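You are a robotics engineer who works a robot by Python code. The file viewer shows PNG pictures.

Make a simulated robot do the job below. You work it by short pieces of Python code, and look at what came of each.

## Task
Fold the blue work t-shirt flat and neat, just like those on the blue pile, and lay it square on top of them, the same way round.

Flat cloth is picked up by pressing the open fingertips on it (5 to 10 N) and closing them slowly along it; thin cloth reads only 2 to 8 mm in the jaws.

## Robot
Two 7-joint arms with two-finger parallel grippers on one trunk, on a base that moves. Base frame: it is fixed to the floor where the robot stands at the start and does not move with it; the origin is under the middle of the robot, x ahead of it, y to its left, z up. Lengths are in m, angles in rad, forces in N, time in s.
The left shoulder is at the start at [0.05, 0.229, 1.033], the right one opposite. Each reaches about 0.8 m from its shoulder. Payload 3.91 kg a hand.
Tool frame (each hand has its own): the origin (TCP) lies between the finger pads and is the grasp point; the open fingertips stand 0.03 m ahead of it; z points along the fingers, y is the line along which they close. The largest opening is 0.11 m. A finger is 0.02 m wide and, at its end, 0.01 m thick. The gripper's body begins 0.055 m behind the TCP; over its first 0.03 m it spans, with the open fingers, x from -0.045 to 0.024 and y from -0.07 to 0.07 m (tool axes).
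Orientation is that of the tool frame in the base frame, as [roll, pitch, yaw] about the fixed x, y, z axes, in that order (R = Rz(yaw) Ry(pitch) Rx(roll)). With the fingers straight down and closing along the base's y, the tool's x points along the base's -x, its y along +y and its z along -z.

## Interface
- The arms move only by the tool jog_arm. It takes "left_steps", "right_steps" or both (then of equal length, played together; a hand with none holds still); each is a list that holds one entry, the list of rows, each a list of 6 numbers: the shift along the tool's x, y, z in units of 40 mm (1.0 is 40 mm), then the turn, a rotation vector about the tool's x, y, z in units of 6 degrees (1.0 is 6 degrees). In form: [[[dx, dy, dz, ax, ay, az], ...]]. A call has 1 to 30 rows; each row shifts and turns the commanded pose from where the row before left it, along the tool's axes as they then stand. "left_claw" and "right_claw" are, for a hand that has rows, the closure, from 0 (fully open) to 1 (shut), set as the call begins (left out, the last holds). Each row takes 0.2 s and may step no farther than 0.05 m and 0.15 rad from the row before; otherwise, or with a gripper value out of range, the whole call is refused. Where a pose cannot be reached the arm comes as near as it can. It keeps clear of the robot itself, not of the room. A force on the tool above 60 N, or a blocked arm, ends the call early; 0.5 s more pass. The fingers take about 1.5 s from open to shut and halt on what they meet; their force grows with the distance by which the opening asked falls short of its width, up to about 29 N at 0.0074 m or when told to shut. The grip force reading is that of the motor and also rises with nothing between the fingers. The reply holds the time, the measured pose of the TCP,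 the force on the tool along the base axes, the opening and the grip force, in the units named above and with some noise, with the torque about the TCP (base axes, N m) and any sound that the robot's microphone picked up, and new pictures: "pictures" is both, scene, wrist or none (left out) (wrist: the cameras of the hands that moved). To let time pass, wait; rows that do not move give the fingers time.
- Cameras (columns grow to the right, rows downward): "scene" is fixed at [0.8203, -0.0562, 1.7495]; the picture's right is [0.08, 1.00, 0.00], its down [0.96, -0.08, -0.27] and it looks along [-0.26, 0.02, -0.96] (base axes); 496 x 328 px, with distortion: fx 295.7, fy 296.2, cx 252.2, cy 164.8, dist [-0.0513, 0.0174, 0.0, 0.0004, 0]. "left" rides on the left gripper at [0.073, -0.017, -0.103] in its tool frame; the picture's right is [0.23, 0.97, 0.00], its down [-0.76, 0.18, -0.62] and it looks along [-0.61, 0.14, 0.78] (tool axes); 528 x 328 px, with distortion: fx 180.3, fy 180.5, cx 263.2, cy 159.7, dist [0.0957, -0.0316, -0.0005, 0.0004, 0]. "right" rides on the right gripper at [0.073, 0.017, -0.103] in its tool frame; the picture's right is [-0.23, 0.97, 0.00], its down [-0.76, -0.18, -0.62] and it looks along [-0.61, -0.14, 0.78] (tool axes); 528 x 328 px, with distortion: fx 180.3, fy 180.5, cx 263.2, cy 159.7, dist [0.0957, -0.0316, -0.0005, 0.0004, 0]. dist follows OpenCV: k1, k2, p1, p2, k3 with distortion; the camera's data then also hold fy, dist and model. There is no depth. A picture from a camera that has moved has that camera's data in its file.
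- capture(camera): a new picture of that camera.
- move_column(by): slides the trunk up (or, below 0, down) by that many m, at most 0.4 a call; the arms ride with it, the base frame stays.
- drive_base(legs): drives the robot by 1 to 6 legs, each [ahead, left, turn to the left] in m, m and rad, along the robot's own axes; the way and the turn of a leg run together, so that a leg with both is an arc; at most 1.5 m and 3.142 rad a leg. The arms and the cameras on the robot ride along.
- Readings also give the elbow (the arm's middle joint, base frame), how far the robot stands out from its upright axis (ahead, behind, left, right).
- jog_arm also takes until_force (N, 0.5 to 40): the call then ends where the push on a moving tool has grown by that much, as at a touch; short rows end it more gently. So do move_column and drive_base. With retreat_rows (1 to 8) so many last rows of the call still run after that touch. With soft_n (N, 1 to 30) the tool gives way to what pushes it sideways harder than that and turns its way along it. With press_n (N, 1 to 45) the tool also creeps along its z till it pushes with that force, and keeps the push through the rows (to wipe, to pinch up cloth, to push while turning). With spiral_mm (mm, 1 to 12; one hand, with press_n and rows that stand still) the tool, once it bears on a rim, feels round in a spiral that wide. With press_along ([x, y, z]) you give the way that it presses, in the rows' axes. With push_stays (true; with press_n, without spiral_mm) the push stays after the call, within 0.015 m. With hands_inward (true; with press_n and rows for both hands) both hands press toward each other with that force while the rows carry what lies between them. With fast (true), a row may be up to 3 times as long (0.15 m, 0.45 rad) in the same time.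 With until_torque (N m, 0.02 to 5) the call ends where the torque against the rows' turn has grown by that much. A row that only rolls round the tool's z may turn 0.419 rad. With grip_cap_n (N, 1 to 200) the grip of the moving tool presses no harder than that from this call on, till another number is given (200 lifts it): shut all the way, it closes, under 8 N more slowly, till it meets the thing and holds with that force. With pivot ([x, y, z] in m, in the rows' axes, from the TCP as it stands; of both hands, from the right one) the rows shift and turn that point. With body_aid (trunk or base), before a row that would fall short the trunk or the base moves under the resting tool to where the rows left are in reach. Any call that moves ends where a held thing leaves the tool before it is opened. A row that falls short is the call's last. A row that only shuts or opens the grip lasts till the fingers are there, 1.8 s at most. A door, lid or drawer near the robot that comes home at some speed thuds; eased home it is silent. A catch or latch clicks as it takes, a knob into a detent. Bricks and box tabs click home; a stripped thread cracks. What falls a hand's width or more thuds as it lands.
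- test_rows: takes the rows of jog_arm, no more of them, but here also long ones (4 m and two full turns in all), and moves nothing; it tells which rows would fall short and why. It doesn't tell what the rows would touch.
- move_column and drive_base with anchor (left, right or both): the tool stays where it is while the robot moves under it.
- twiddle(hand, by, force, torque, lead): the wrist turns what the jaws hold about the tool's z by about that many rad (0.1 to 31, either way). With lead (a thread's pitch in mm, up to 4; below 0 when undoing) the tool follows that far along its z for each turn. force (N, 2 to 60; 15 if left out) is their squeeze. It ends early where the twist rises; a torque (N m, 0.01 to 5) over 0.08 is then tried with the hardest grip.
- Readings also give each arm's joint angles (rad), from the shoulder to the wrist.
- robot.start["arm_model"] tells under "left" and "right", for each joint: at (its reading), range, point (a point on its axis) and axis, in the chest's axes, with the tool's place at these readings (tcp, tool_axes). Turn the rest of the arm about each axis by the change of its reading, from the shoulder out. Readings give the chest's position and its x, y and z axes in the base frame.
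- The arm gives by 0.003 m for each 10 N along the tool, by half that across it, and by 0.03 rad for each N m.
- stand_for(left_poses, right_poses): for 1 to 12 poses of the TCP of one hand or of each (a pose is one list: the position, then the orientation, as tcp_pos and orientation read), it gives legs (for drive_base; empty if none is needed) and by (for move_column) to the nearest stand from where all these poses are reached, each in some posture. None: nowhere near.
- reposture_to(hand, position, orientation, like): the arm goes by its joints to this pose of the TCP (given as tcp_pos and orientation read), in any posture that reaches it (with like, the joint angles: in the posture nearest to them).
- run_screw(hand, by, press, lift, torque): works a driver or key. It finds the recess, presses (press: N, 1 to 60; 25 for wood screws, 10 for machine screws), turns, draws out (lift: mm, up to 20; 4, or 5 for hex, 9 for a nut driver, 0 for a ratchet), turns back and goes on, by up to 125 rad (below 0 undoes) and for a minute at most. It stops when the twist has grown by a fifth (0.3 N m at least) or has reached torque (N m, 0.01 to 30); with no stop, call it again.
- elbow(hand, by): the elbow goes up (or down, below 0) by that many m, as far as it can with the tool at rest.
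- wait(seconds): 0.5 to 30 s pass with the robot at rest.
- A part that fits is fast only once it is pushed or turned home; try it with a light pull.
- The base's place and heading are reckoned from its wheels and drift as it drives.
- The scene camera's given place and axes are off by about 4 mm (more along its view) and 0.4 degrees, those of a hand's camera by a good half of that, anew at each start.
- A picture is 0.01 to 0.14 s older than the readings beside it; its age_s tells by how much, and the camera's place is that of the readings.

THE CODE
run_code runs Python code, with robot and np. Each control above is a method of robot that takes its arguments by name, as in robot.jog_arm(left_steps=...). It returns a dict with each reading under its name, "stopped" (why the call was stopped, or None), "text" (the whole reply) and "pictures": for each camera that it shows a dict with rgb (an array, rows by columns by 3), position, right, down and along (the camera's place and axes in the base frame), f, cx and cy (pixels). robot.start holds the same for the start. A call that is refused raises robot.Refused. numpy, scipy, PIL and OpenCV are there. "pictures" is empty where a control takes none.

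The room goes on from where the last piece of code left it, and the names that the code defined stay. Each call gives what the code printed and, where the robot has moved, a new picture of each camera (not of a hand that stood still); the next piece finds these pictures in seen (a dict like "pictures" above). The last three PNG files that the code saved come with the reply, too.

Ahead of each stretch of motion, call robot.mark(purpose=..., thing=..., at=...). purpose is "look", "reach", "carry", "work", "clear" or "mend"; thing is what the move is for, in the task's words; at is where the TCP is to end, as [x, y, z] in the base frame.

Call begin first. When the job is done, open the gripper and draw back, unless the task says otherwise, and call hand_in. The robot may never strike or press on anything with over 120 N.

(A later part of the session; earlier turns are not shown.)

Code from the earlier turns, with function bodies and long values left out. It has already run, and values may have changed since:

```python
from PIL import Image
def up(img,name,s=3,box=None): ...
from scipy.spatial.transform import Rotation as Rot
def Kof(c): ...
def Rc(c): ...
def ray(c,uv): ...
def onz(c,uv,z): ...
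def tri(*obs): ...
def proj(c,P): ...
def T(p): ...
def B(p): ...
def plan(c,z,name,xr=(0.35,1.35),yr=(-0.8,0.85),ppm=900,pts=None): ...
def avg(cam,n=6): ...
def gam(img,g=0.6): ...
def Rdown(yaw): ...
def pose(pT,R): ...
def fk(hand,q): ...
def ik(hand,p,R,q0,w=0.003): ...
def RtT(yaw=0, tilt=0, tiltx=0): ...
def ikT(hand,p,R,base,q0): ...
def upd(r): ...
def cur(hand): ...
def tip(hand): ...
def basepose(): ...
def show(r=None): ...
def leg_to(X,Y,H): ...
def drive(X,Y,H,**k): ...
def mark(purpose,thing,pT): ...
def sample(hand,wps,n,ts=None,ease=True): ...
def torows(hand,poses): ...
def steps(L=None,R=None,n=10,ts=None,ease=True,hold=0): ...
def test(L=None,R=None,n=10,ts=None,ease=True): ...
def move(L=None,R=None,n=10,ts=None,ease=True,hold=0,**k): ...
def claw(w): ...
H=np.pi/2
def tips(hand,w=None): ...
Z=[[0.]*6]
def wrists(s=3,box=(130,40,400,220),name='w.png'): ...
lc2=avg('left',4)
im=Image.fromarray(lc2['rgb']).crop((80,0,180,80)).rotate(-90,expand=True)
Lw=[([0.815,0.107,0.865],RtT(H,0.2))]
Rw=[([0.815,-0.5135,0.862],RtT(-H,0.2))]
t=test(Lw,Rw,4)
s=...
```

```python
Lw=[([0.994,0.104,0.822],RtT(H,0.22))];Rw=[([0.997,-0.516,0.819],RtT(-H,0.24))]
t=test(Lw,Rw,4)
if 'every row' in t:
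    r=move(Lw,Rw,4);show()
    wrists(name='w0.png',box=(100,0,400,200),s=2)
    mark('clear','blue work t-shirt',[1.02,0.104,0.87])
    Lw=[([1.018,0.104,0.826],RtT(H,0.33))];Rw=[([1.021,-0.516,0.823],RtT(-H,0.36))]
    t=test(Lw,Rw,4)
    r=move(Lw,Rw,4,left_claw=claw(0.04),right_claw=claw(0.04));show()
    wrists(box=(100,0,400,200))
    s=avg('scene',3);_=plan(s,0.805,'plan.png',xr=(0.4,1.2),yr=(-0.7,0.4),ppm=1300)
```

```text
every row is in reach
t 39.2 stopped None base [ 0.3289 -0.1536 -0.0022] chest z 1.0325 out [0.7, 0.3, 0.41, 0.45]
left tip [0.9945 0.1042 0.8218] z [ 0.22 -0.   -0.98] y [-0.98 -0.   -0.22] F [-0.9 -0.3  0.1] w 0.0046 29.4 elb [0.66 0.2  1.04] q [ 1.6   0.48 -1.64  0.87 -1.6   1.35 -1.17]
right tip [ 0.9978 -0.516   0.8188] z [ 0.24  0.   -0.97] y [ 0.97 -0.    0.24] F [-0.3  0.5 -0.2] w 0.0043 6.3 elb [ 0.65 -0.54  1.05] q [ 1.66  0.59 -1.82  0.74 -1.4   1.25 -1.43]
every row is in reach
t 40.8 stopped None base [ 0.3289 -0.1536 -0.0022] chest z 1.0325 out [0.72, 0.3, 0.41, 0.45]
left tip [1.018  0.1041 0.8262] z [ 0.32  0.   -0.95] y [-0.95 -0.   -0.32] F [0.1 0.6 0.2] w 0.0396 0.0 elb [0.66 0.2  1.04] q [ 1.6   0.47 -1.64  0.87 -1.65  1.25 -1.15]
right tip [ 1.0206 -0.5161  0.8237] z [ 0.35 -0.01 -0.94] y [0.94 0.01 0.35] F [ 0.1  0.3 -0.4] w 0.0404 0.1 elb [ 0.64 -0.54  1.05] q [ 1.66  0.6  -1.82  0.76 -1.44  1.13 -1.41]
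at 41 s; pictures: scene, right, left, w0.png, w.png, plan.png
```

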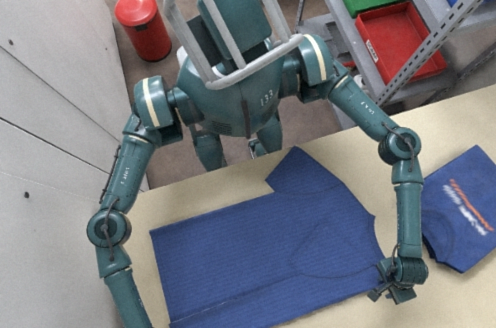

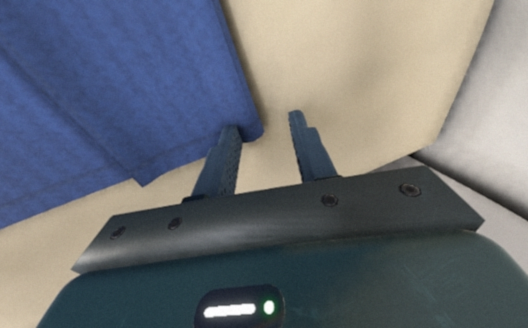

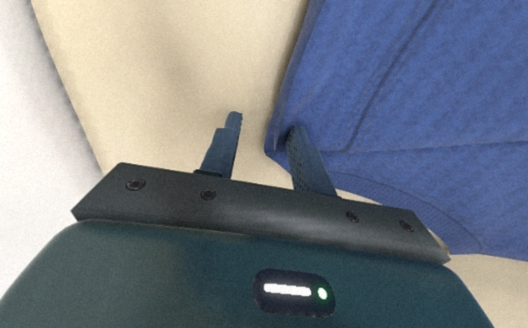

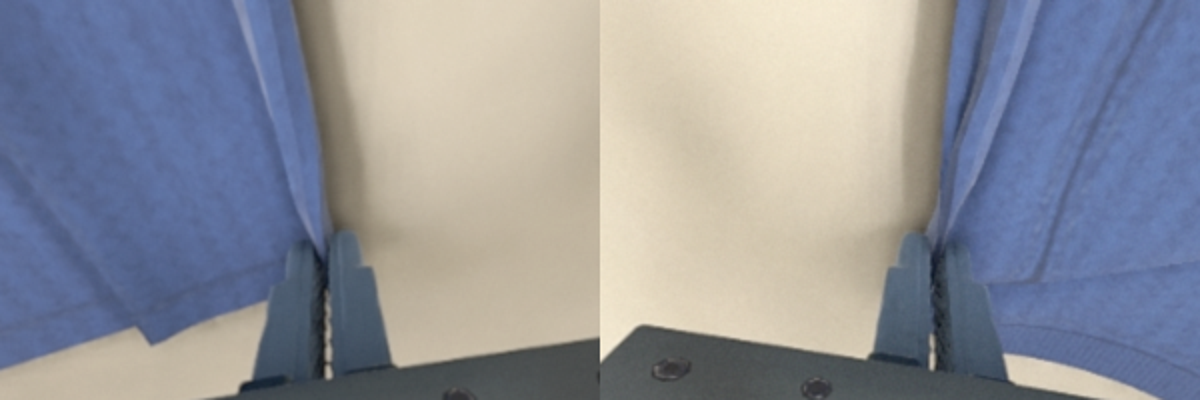

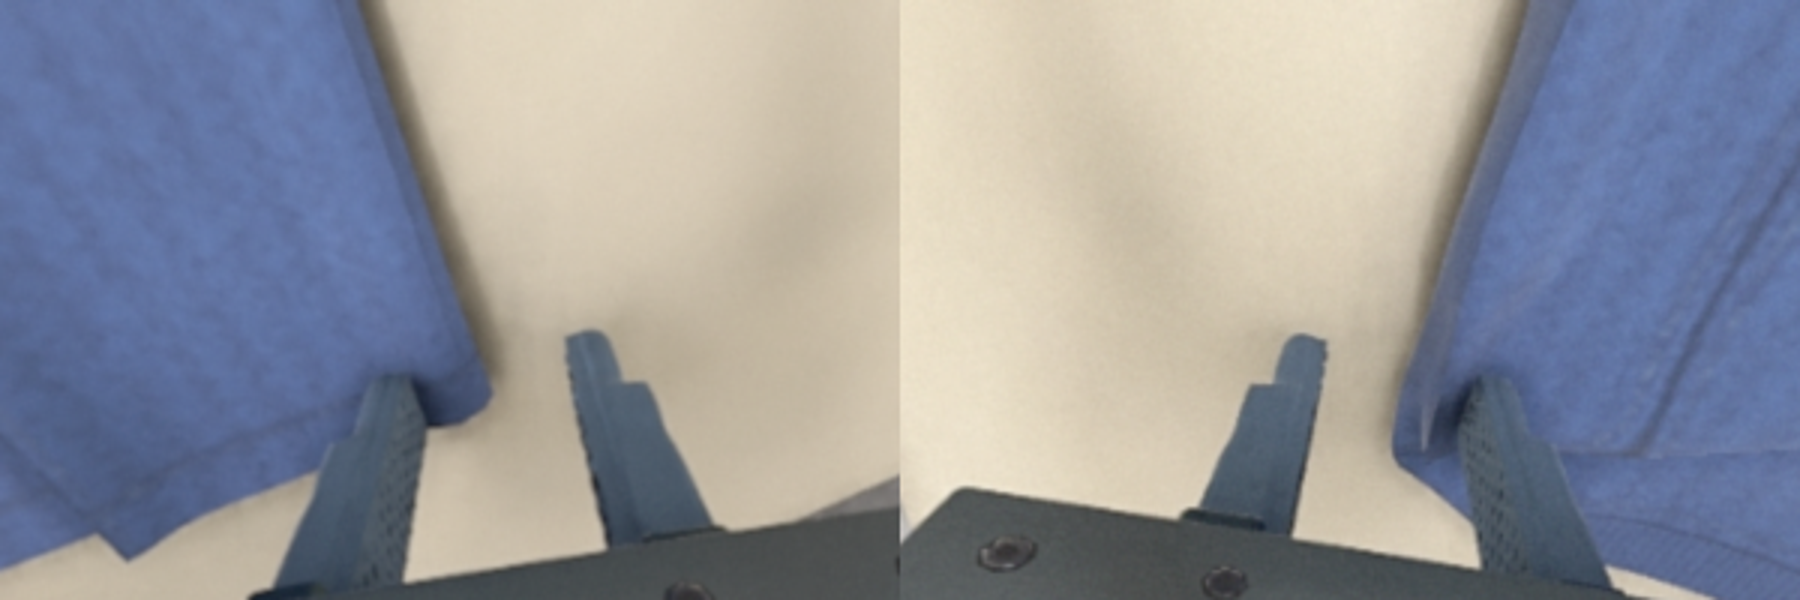

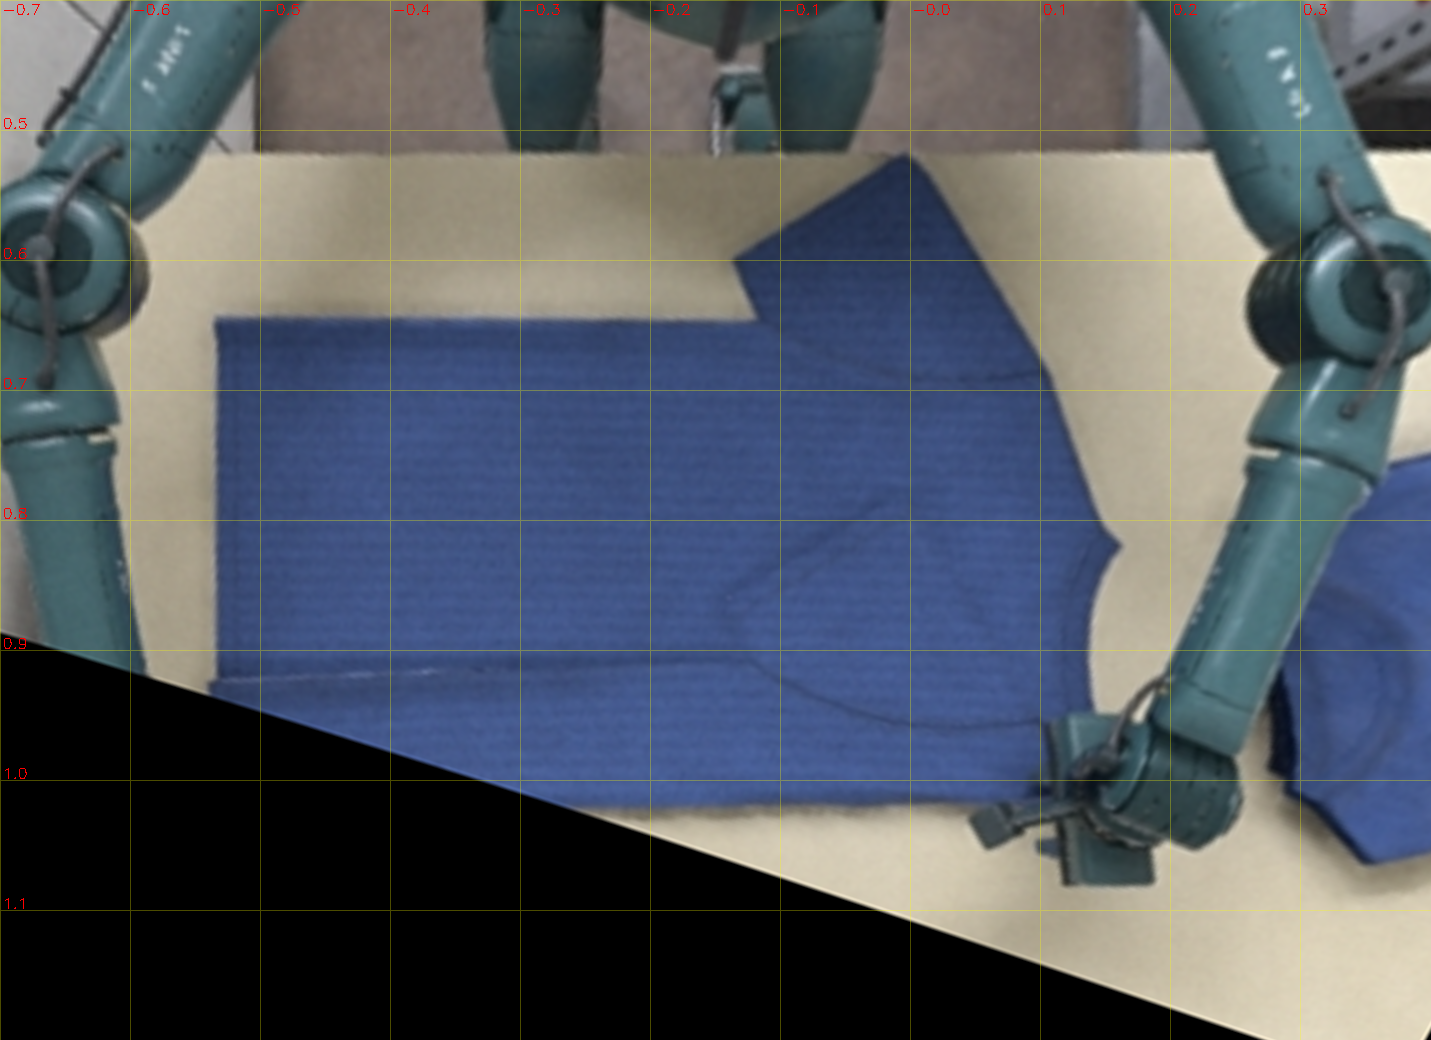

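```python
Lw=[([1.026,0.104,0.85],RtT(H,0.38)),([1.0,0.07,0.91],RtT(H,0.3)),([0.88,-0.03,0.94],RtT(H+0.15,0.12))]
Rw=[([1.029,-0.516,0.847],RtT(-H,0.42)),([1.0,-0.52,0.91],RtT(-H,0.3)),([0.91,-0.53,0.94],RtT(-H,0.12))]
ts=[0,0.25,0.55,1]
t=test(Lw,Rw,9,ts)
if 'every row' in t:
    r=move(Lw,Rw,9,ts);show()
    mark('reach','blue work t-shirt',[0.563,-0.022,0.835])
    r=drive(0.28,-0.07,0.0);show()
    s=avg('scene',3);_=plan(s,0.805,'plan.png',xr=(0.4,1.2),yr=(-0.7,0.4),ppm=1300)
    l1=avg('left',3);r1=avg('right',3)
    a=plan(l1,0.807,None,xr=(0.45,1.15),yr=(-0.35,0.35),ppm=1200)
    b=plan(r1,0.805,None,xr=(0.45,1.15),yr=(-0.7,-0.1),ppm=1200)
    Image.fromarray(np.hstack([b,a])).save('a.png')
```

```text
every row is in reach
t 43.1 stopped None base [ 0.3289 -0.1536 -0.0022] chest z 1.0323 out [0.63, 0.3, 0.4, 0.51]
left tip [ 0.8787 -0.0301  0.9397] z [ 0.13  0.01 -0.99] y [-0.98 -0.15 -0.13] F [-0.5  0.5  0.2] w 0.0396 0.1 elb [0.66 0.19 1.1 ] q [ 1.82  0.44 -1.56  1.35 -1.48  1.66 -0.51]
right tip [ 0.9101 -0.5312  0.9393] z [ 0.13  0.   -0.99] y [0.99 0.   0.13] F [ 0.2  0.2 -0.7] w 0.0404 0.0 elb [ 0.59 -0.59  1.11] q [ 1.96  0.81 -1.84  1.1  -1.37  1.58 -1.31]
t 44.7 stopped None base [ 0.2816 -0.0653  0.0008] chest z 1.0325 out [0.63, 0.3, 0.4, 0.51]
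left tip [0.829  0.0537 0.9397] z [ 0.12  0.01 -0.99] y [-0.98 -0.15 -0.12] F [-0.2  0.   0.2] w 0.0396 0.1 elb [0.61 0.28 1.1 ] q [ 1.82  0.44 -1.56  1.35 -1.48  1.66 -0.52]
right tip [ 0.8613 -0.4464  0.9397] z [ 0.13  0.   -0.99] y [0.99 0.01 0.13] F [-0.  -0.1 -0.7] w 0.0404 0.0 elb [ 0.54 -0.51  1.11] q [ 1.96  0.81 -1.84  1.1  -1.37  1.58 -1.31]
at 45 s; pictures: scene, right, left, plan.png, a.png
```

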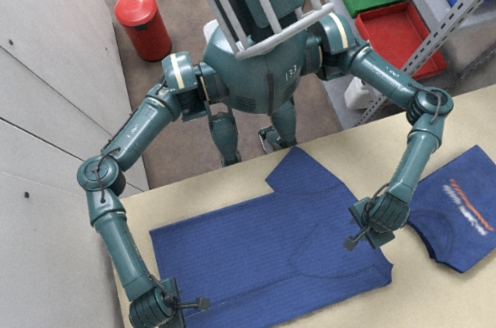

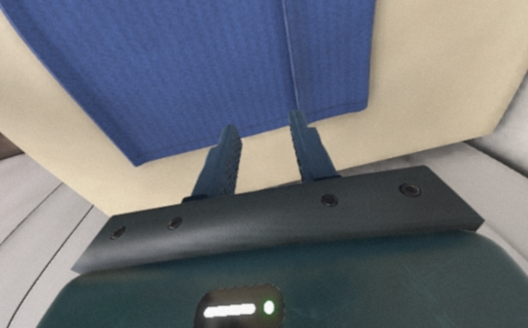

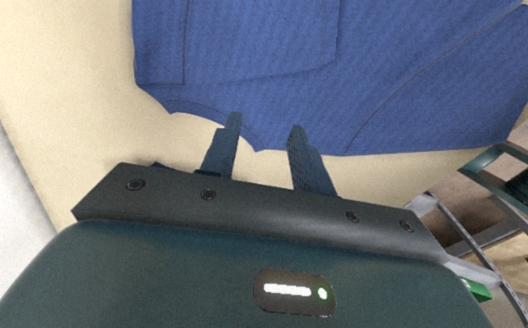

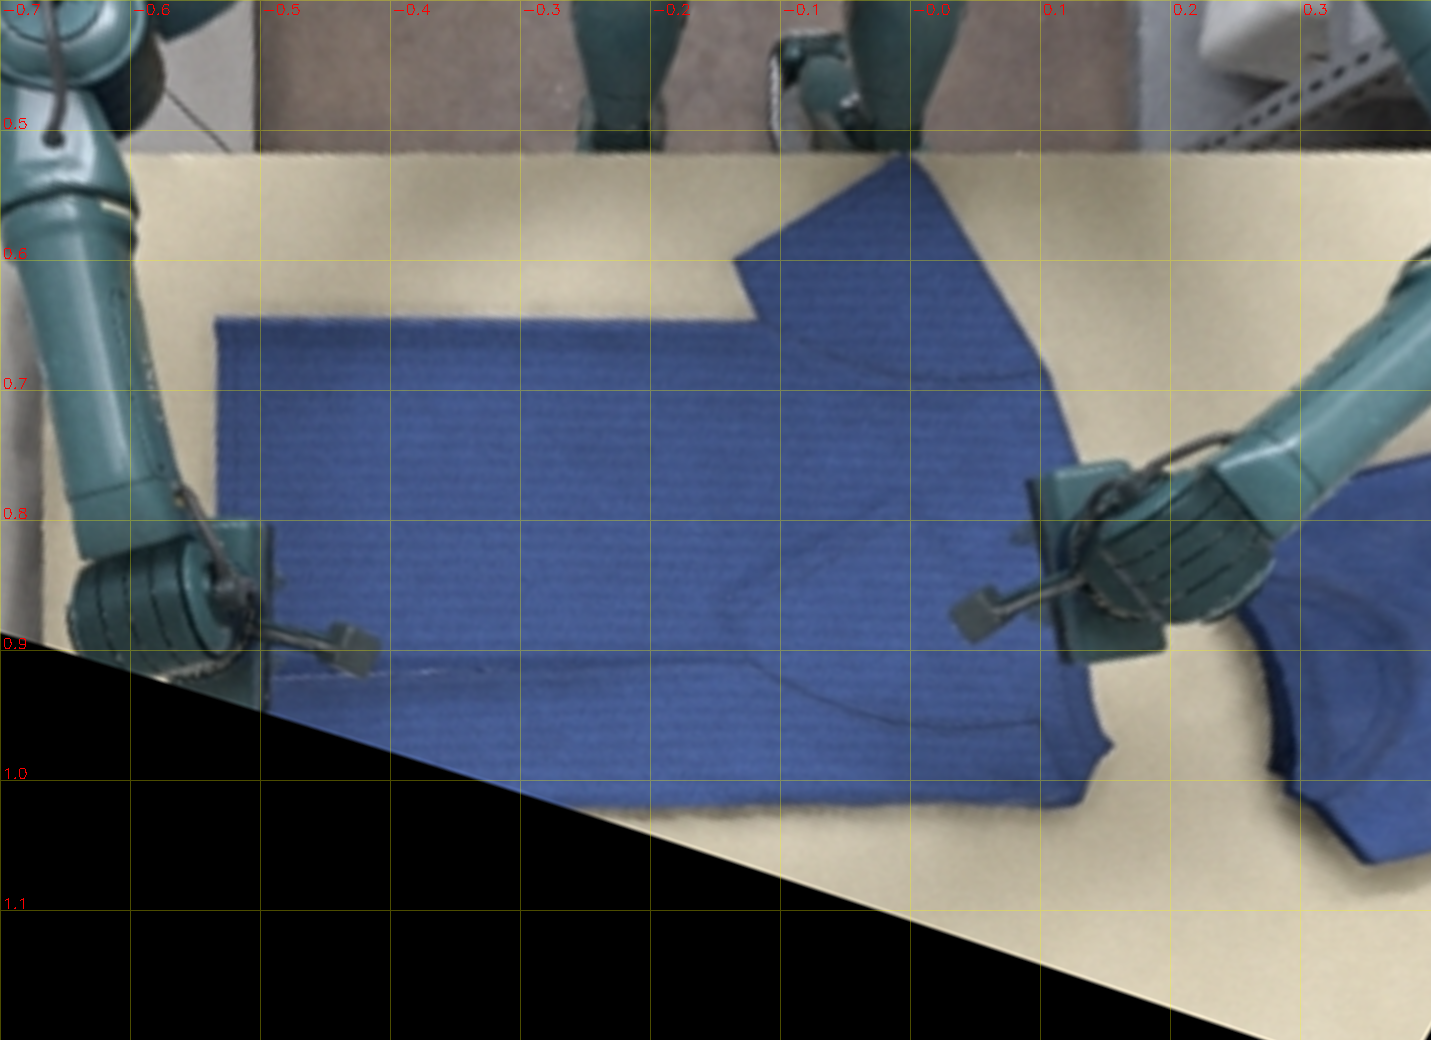

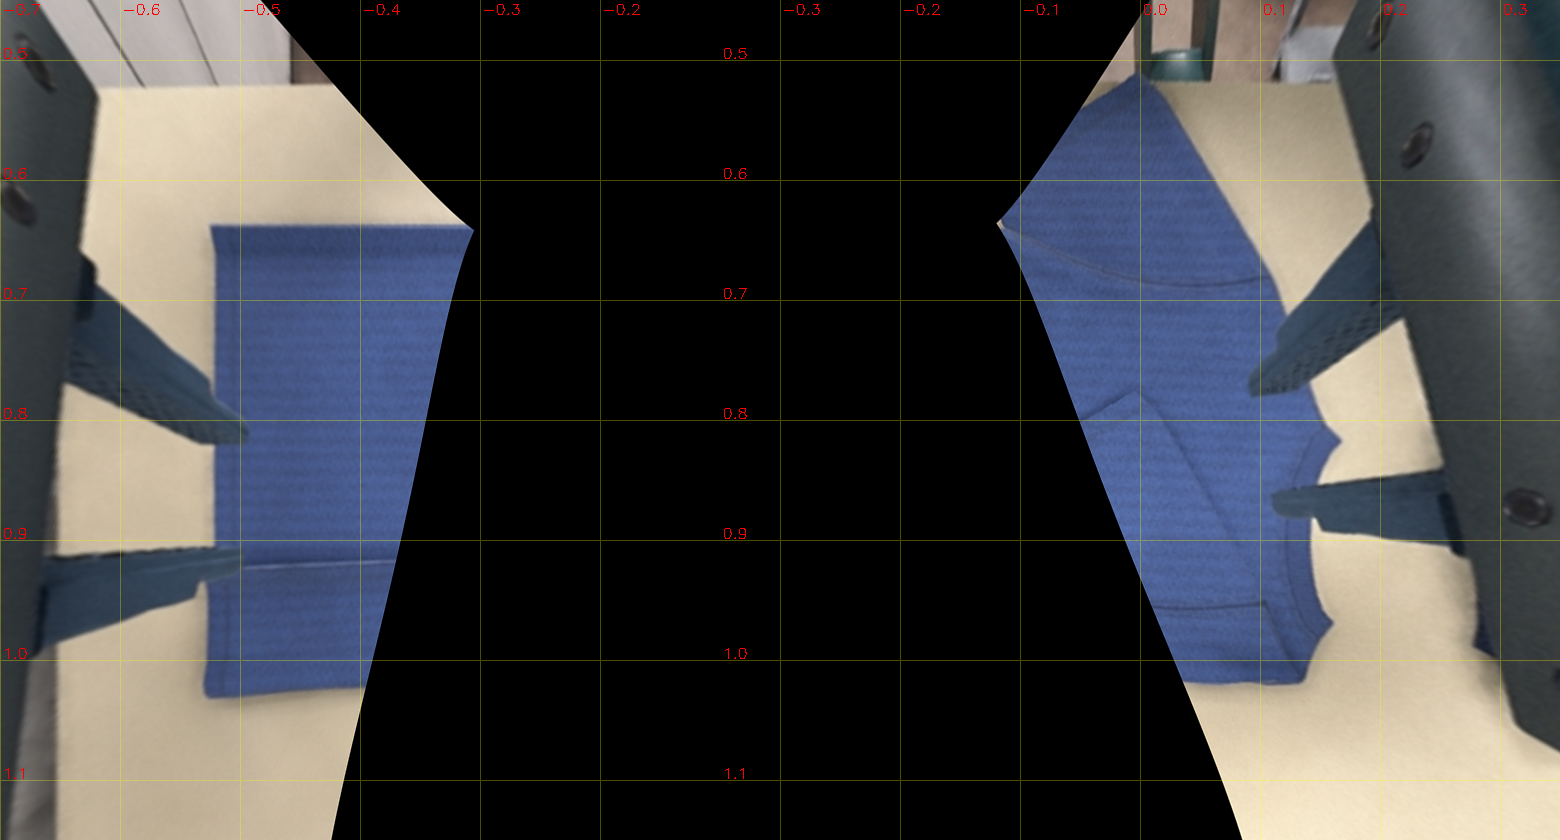

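```python
SA=np.radians(31.5)
Lw=[([0.66,0.01,0.91],RtT(H+0.42,0.03)),([0.561,-0.018,0.835],RtT(H+SA))]
Rw=[([0.735,-0.485,0.905],RtT(-H,0.03)),([0.671,-0.505,0.832],RtT(-H))]
ts=[0,0.6,1]
t=test(Lw,Rw,10,ts)
def close_view(zl,zr,d=0.13,ppm=3000):
    out=[]
    for h,z in (('right',zr),('left',zl)):
        c=avg(h,3);p=tip(h)
        out.append(plan(c,z,None,xr=(p[0]-d,p[0]+d),yr=(p[1]-d,p[1]+d),ppm=ppm,pts=tips(h))[:int(2*d*ppm)-1,:int(2*d*ppm)-1])
    Image.fromarray(gam(np.hstack(out),0.8)).save('a.png')
if 'every row' in t:
    r=move(Lw,Rw,10,ts);show()
    close_view(0.81,0.807)
```

```text
every row is in reach
t 47.8 stopped None base [ 0.2814 -0.065   0.0008] chest z 1.0334 out [0.45, 0.3, 0.4, 0.59]
left tip [ 0.5607 -0.0177  0.8347] z [-0. -0. -1.] y [-0.85 -0.53  0.  ] F [-0.1  0.4  0. ] w 0.0396 0.0 elb [0.61 0.28 1.08] q [ 1.73  0.45 -1.63  2.27 -1.46  1.49  0.79]
right tip [ 0.6719 -0.5047  0.8321] z [ 0.  0. -1.] y [ 1. -0.  0.] F [ 0.2  0.1 -0.8] w 0.0404 0.0 elb [ 0.39 -0.6   1.05] q [ 1.92  1.44 -1.9   1.84 -1.52  1.58 -1.17]
at 48 s; pictures: scene, right, left, a.png
```

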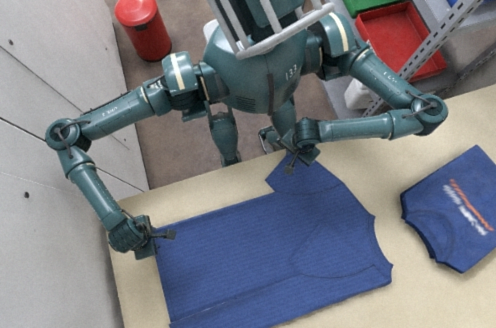

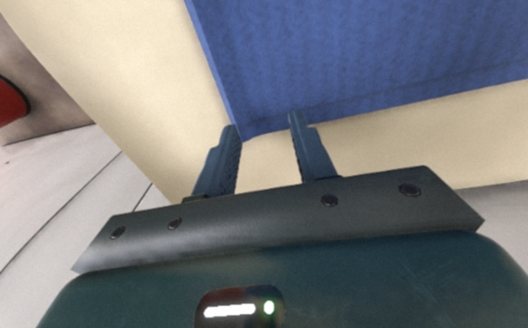

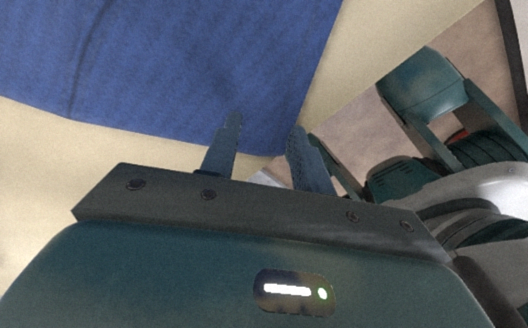

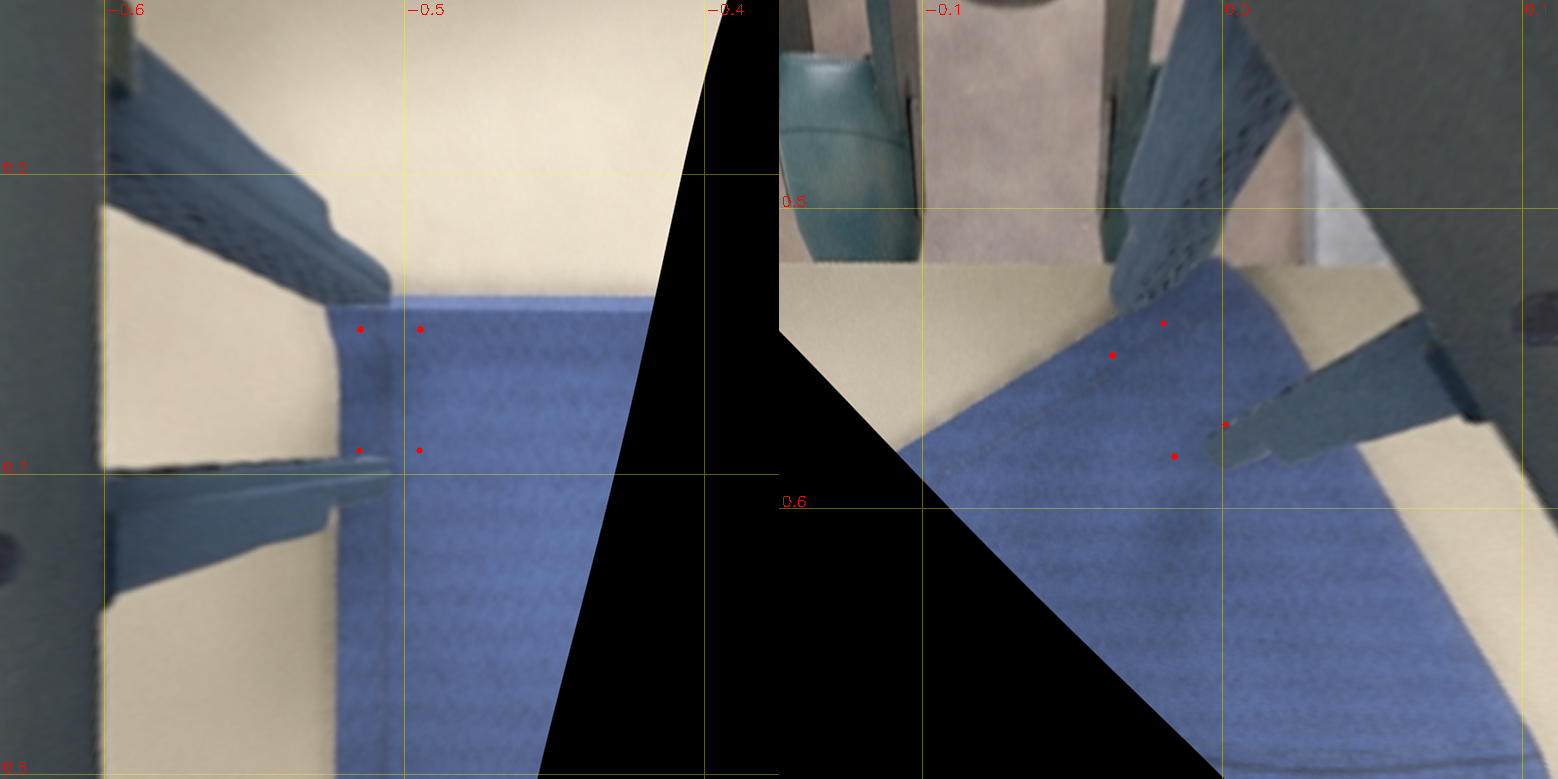

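```python
r=move([([0.5595,-0.019,0.818],RtT(H+SA))],[([0.653,-0.506,0.820],RtT(-H))],3,right_claw=claw(0.034));show()
r=upd(robot.jog_arm(left_steps=[Z*7],right_steps=[Z*7],press_n=7));show()
wrists(name='w0.png',box=(130,20,400,200))
r=upd(robot.jog_arm(left_steps=[Z*3],right_steps=[Z*3],left_claw=1.0,right_claw=1.0,press_n=7));show()
wrists(box=(130,20,400,200))
s=avg('scene',3);_=plan(s,0.805,'plan.png',xr=(0.4,1.2),yr=(-0.7,0.4),ppm=1300)
```

```text
t 49.5 stopped None base [ 0.2814 -0.065   0.0008] chest z 1.0334 out [0.43, 0.3, 0.4, 0.6]
left tip [ 0.5606 -0.0194  0.8179] z [-0. -0. -1.] y [-0.86 -0.52  0.  ] F [-0.3  0.4  0.3] w 0.0396 0.0 elb [0.61 0.28 1.07] q [ 1.69  0.44 -1.66  2.27 -1.51  1.47  0.79]
right tip [ 0.6525 -0.5068  0.8197] z [ 0.  0. -1.] y [1. 0. 0.] F [ 0.2  0.2 -0.7] w 0.0343 0.1 elb [ 0.37 -0.61  1.04] q [ 1.9   1.51 -1.9   1.91 -1.55  1.57 -1.18]
t 51.3 stopped None base [ 0.2814 -0.065   0.0008] chest z 1.0335 out [0.43, 0.3, 0.4, 0.6]
left tip [ 0.5605 -0.02    0.8057] z [ 0. -0. -1.] y [-0.86 -0.52  0.  ] F [0.1 0.9 7. ] w 0.0396 0.1 elb [0.62 0.27 1.06] q [ 1.67  0.44 -1.69  2.27 -1.55  1.45  0.8 ]
right tip [ 0.6531 -0.5067  0.8035] z [ 0.01 -0.   -1.  ] y [1.   0.   0.01] F [-0.1 -1.7  9. ] w 0.0342 0.1 elb [ 0.37 -0.61  1.04] q [ 1.87  1.51 -1.92  1.91 -1.57  1.51 -1.17]
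t 56.9 stopped None base [ 0.2814 -0.065   0.0008] chest z 1.0332 out [0.43, 0.3, 0.4, 0.6]
left tip [ 0.5597 -0.0196  0.806 ] z [ 0. -0. -1.] y [-0.86 -0.52 -0.  ] F [0.  0.2 5.2] w 0.004 7.8 elb [0.62 0.27 1.06] q [ 1.67  0.43 -1.69  2.27 -1.55  1.46  0.8 ]
right tip [ 0.6536 -0.5061  0.8038] z [ 0.01 -0.   -1.  ] y [1.   0.01 0.01] F [1.3 0.6 7.7] w 0.0025 28.7 elb [ 0.37 -0.6   1.04] q [ 1.87  1.5  -1.91  1.91 -1.57  1.52 -1.17]
at 57 s; pictures: scene, right, left, w0.png, w.png, plan.png
```

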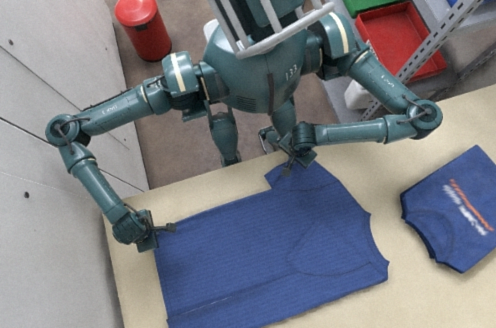

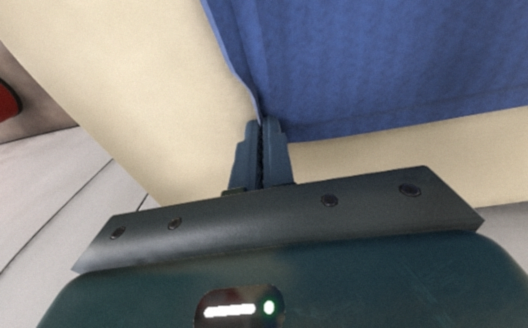

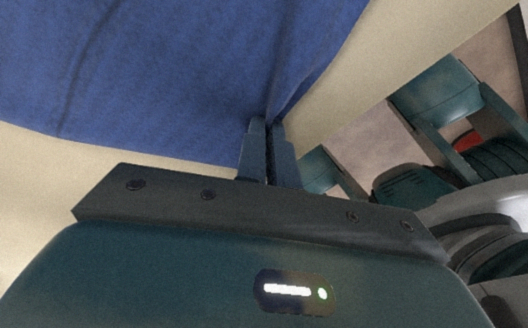

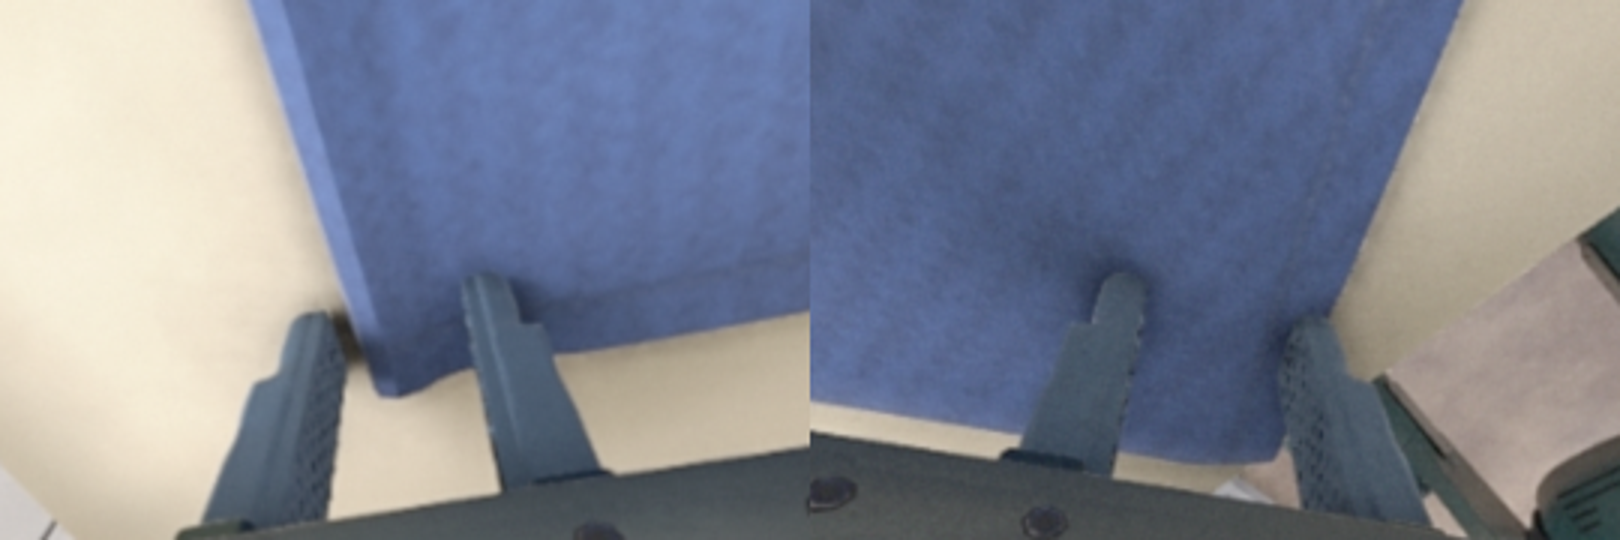

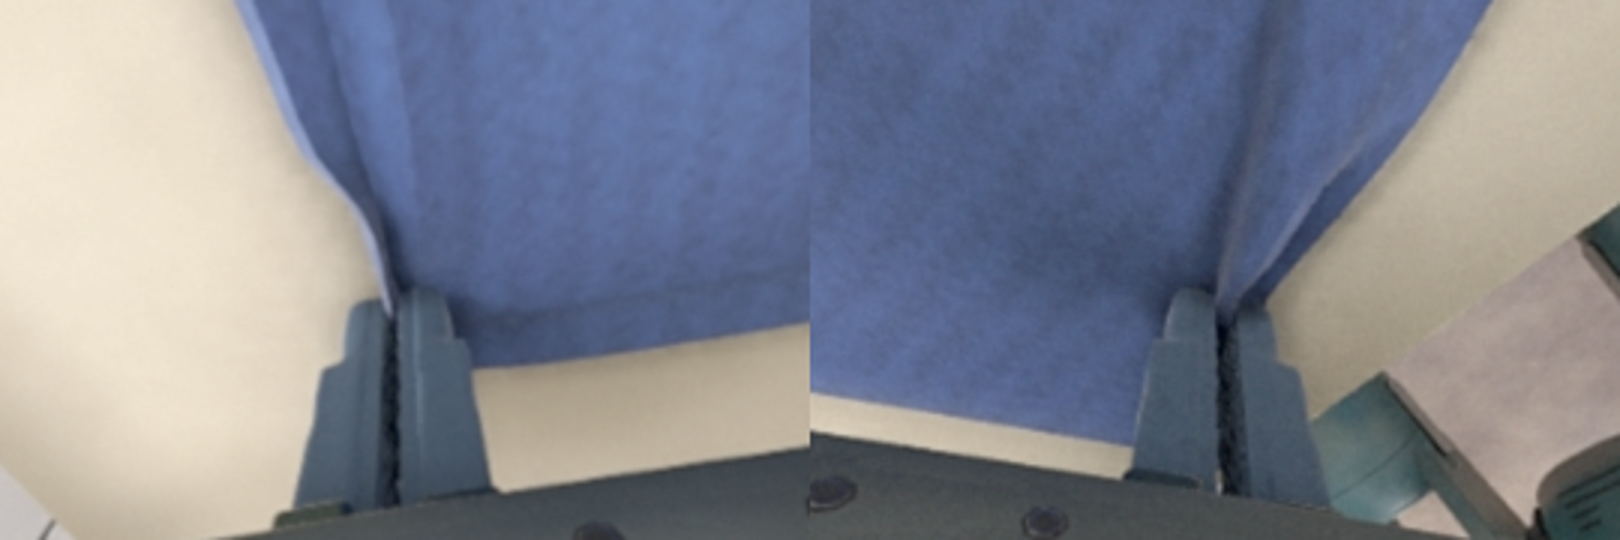

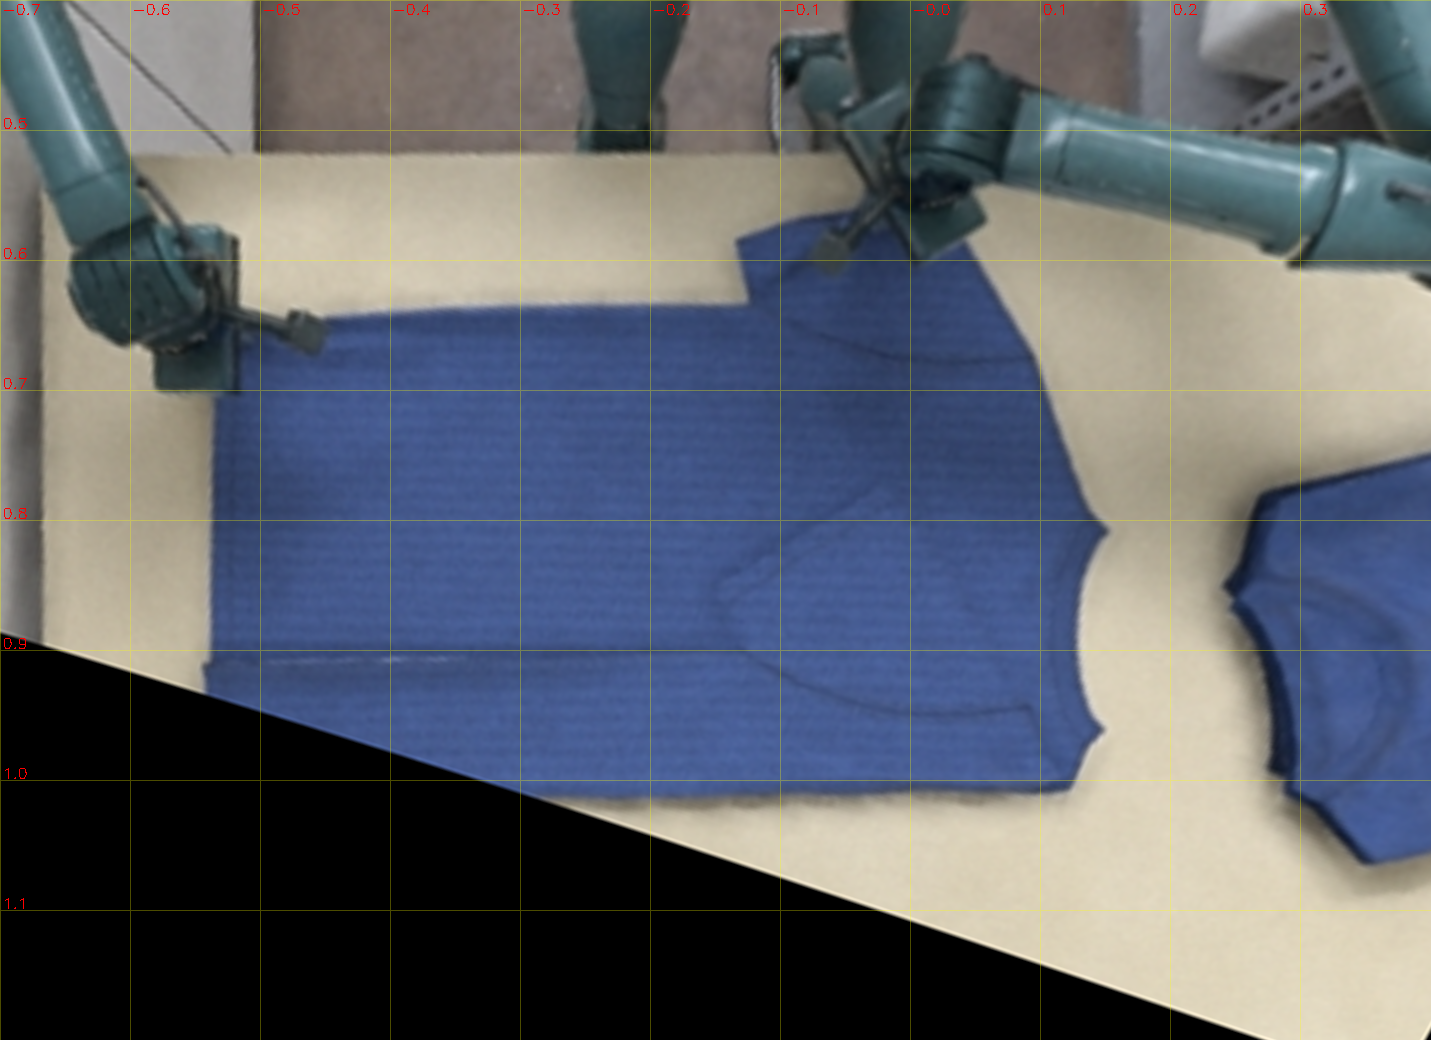

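```python
mark('work','blue work t-shirt',[0.892,-0.014,0.855])
th=np.linspace(0,np.pi,13)[1:]
Lw=[([0.7255-0.1655*np.cos(a),-0.0196+0.006*a/np.pi+0.008*np.sin(a),0.806+0.115*np.sin(a)+0.022*a/np.pi],RtT(H+SA*np.cos(a))) for a in th]
Rw=[([0.735-0.0815*np.cos(a),-0.506+0.002*a/np.pi,0.804+0.07*np.sin(a)+0.020*a/np.pi],RtT(-H,-0.3*a/np.pi)) for a in th]
ts=np.linspace(0,1,13)
t=test(Lw,Rw,20,ts)
if 'every row' in t:
    r=move(Lw,Rw,20,ts,hold=1);show()
    wrists(box=(100,0,400,200))
    s=avg('scene',3);_=plan(s,0.81,'plan.png',xr=(0.4,1.2),yr=(-0.7,0.4),ppm=1300)
```

```text
every row is in reach
t 61.5 stopped None base [ 0.2814 -0.065   0.0008] chest z 1.0329 out [0.67, 0.3, 0.3, 0.49]
left tip [ 0.8916 -0.0132  0.8247] z [-0.  0. -1.] y [-0.85  0.52  0.  ] F [-0.3  0.1  0.5] w 0.0039 6.4 elb [0.64 0.15 1.04] q [ 1.59  0.02 -1.57  0.65 -1.56  1.59 -1.49]
right tip [ 0.8156 -0.5049  0.8187] z [-0.3   0.   -0.95] y [ 0.95 -0.   -0.3 ] F [ 0.5 -0.1 -0.4] w 0.0025 29.2 elb [ 0.58 -0.47  1.05] q [ 1.66  0.67 -1.87  0.65 -1.35  1.79 -1.61]
at 61 s; pictures: scene, right, left, w.png, plan.png
```

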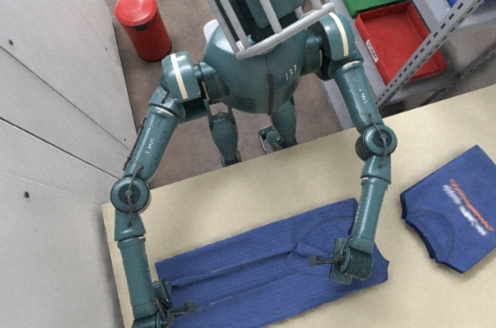

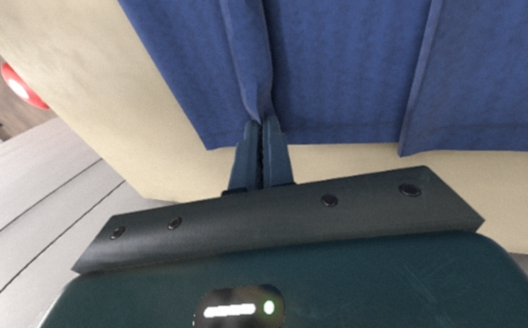

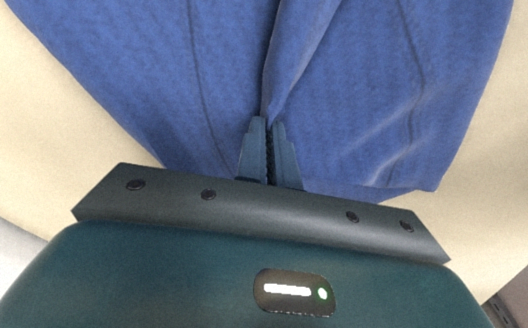

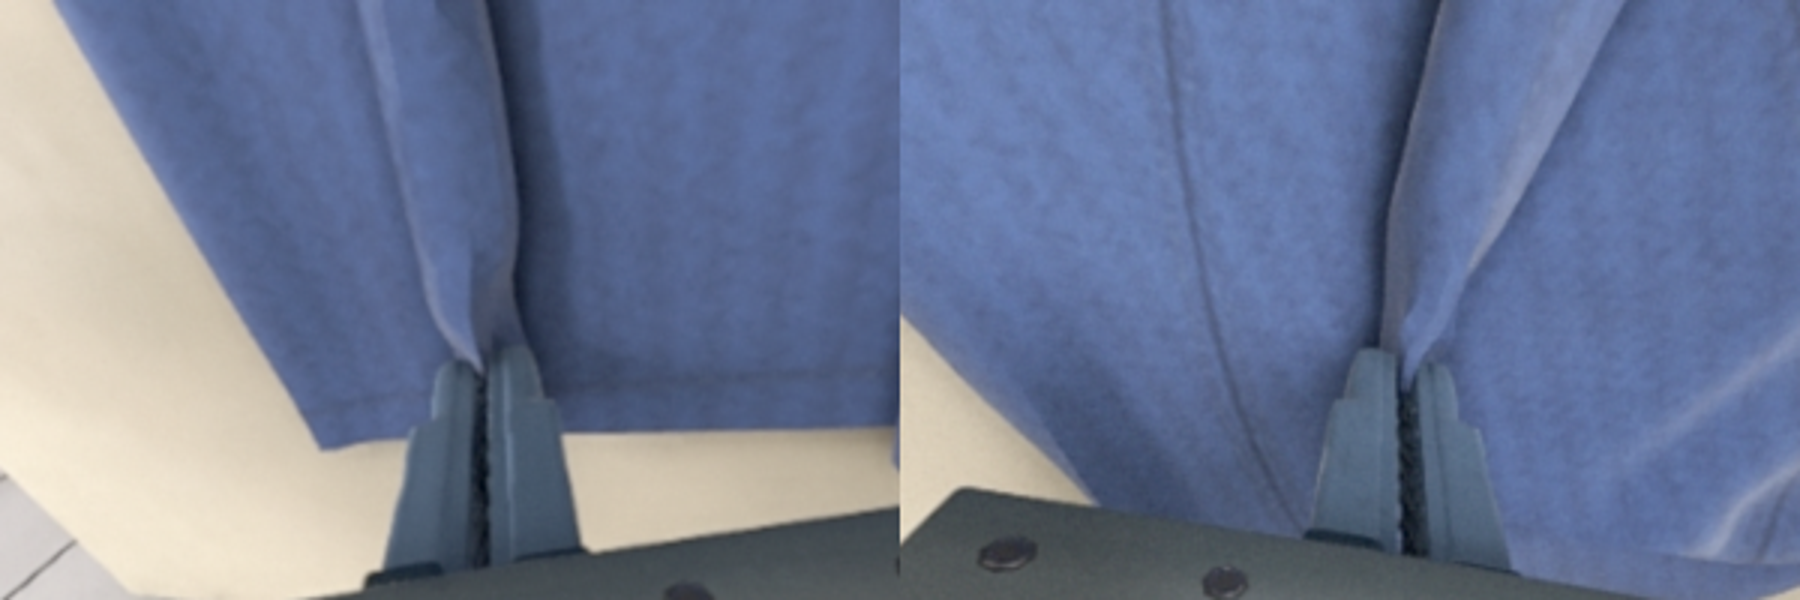

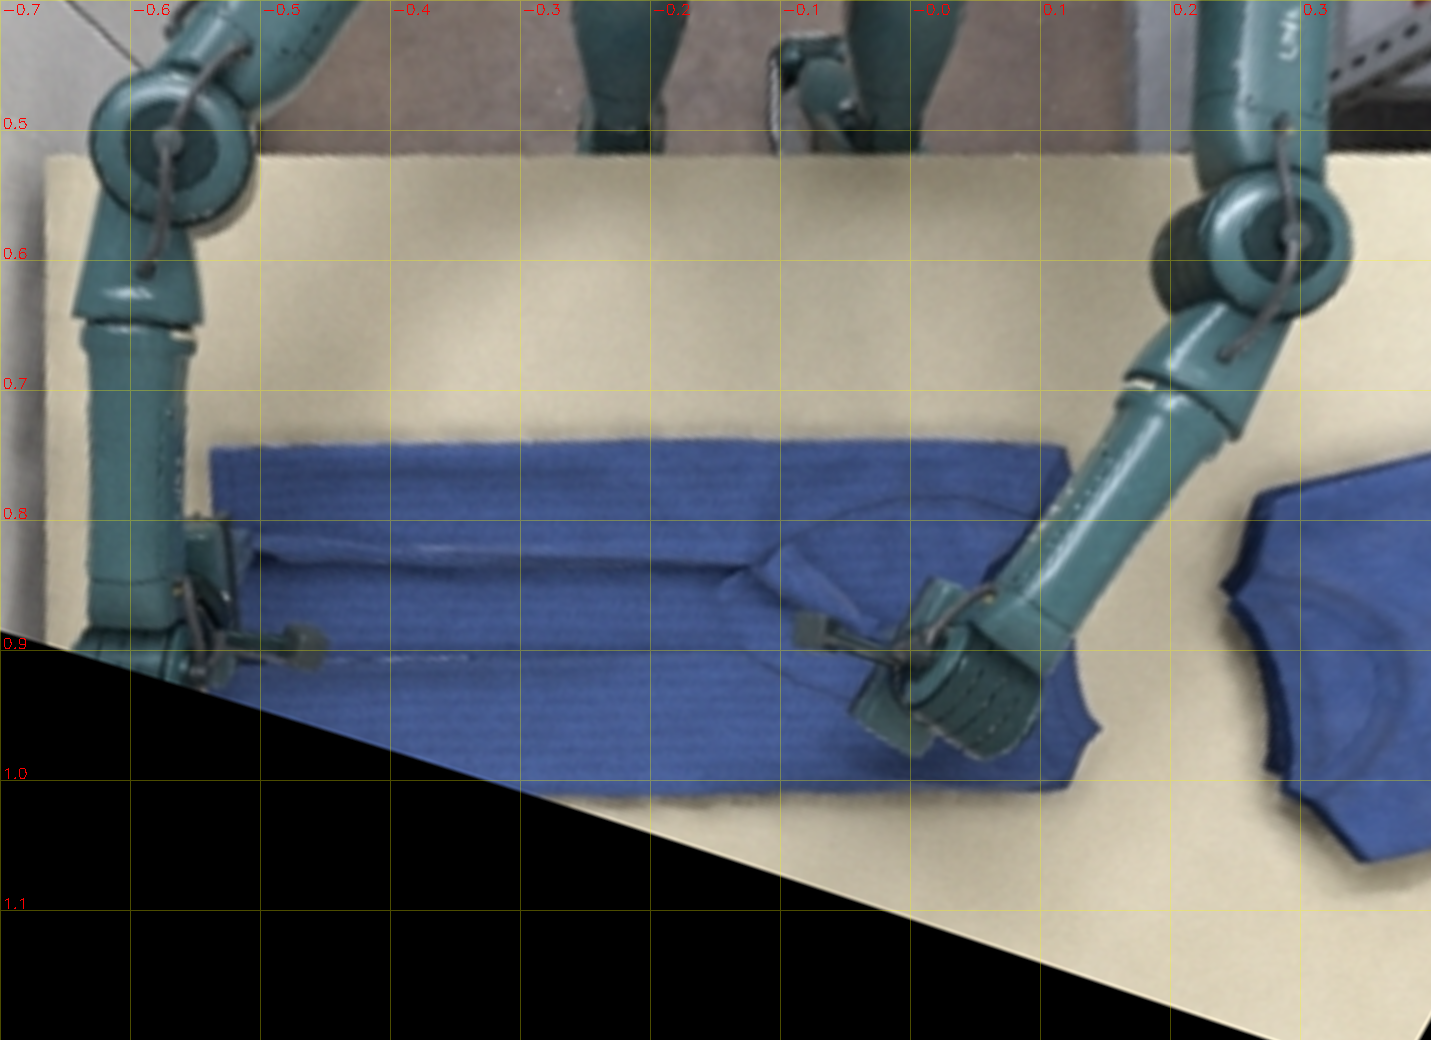

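```python
def Rax(yaw,lean,az):
    # fingers lean toward the horizontal direction az (table frame)
    ax=np.array([np.sin(az),-np.cos(az),0]); return Rot.from_rotvec(ax*lean).as_matrix()@RtT(yaw)
d=np.array([np.cos(SA),-np.sin(SA),0]);pl=tip('left');pr=tip('right')
Lw=[(pl+0.013*d+[0,0,0.001],Rax(H-SA,0.06,-SA)),(pl+0.066*d+[0,0,0.003],Rax(H-SA,0.30,-SA))]
Rw=[(pr+[0.013,0,-0.002],RtT(-H,-0.24)),(pr+[0.056,0,-0.001],RtT(-H,-0.05))]
ts=[0,0.45,1]
t=test(Lw,Rw,9,ts)
if 'every row' in t:
    r=move(Lw,Rw,9,ts,left_claw=claw(0.03),right_claw=claw(0.03),hold=1);show()
    wrists(box=(100,0,400,200))
    s=avg('scene',3);_=plan(s,0.81,'plan.png',xr=(0.6,1.1),yr=(-0.6,0.3),ppm=1700)
```

```text
every row is in reach
t 63.7 stopped None base [ 0.2814 -0.065   0.0008] chest z 1.0329 out [0.71, 0.3, 0.3, 0.49]
left tip [ 0.9481 -0.0476  0.8277] z [ 0.25 -0.15 -0.96] y [-0.82  0.5  -0.29] F [-0.2  0.3  0.1] w 0.0298 0.0 elb [0.64 0.15 1.03] q [ 1.57  0.01 -1.54  0.64 -1.62  1.29 -1.49]
right tip [ 0.8719 -0.5055  0.8175] z [-0.06 -0.   -1.  ] y [ 1.   -0.   -0.06] F [ 0.1 -0.1 -0.7] w 0.0304 0.1 elb [ 0.59 -0.47  1.05] q [ 1.66  0.66 -1.82  0.62 -1.38  1.57 -1.62]
at 64 s; pictures: scene, right, left, w.png, plan.png
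```

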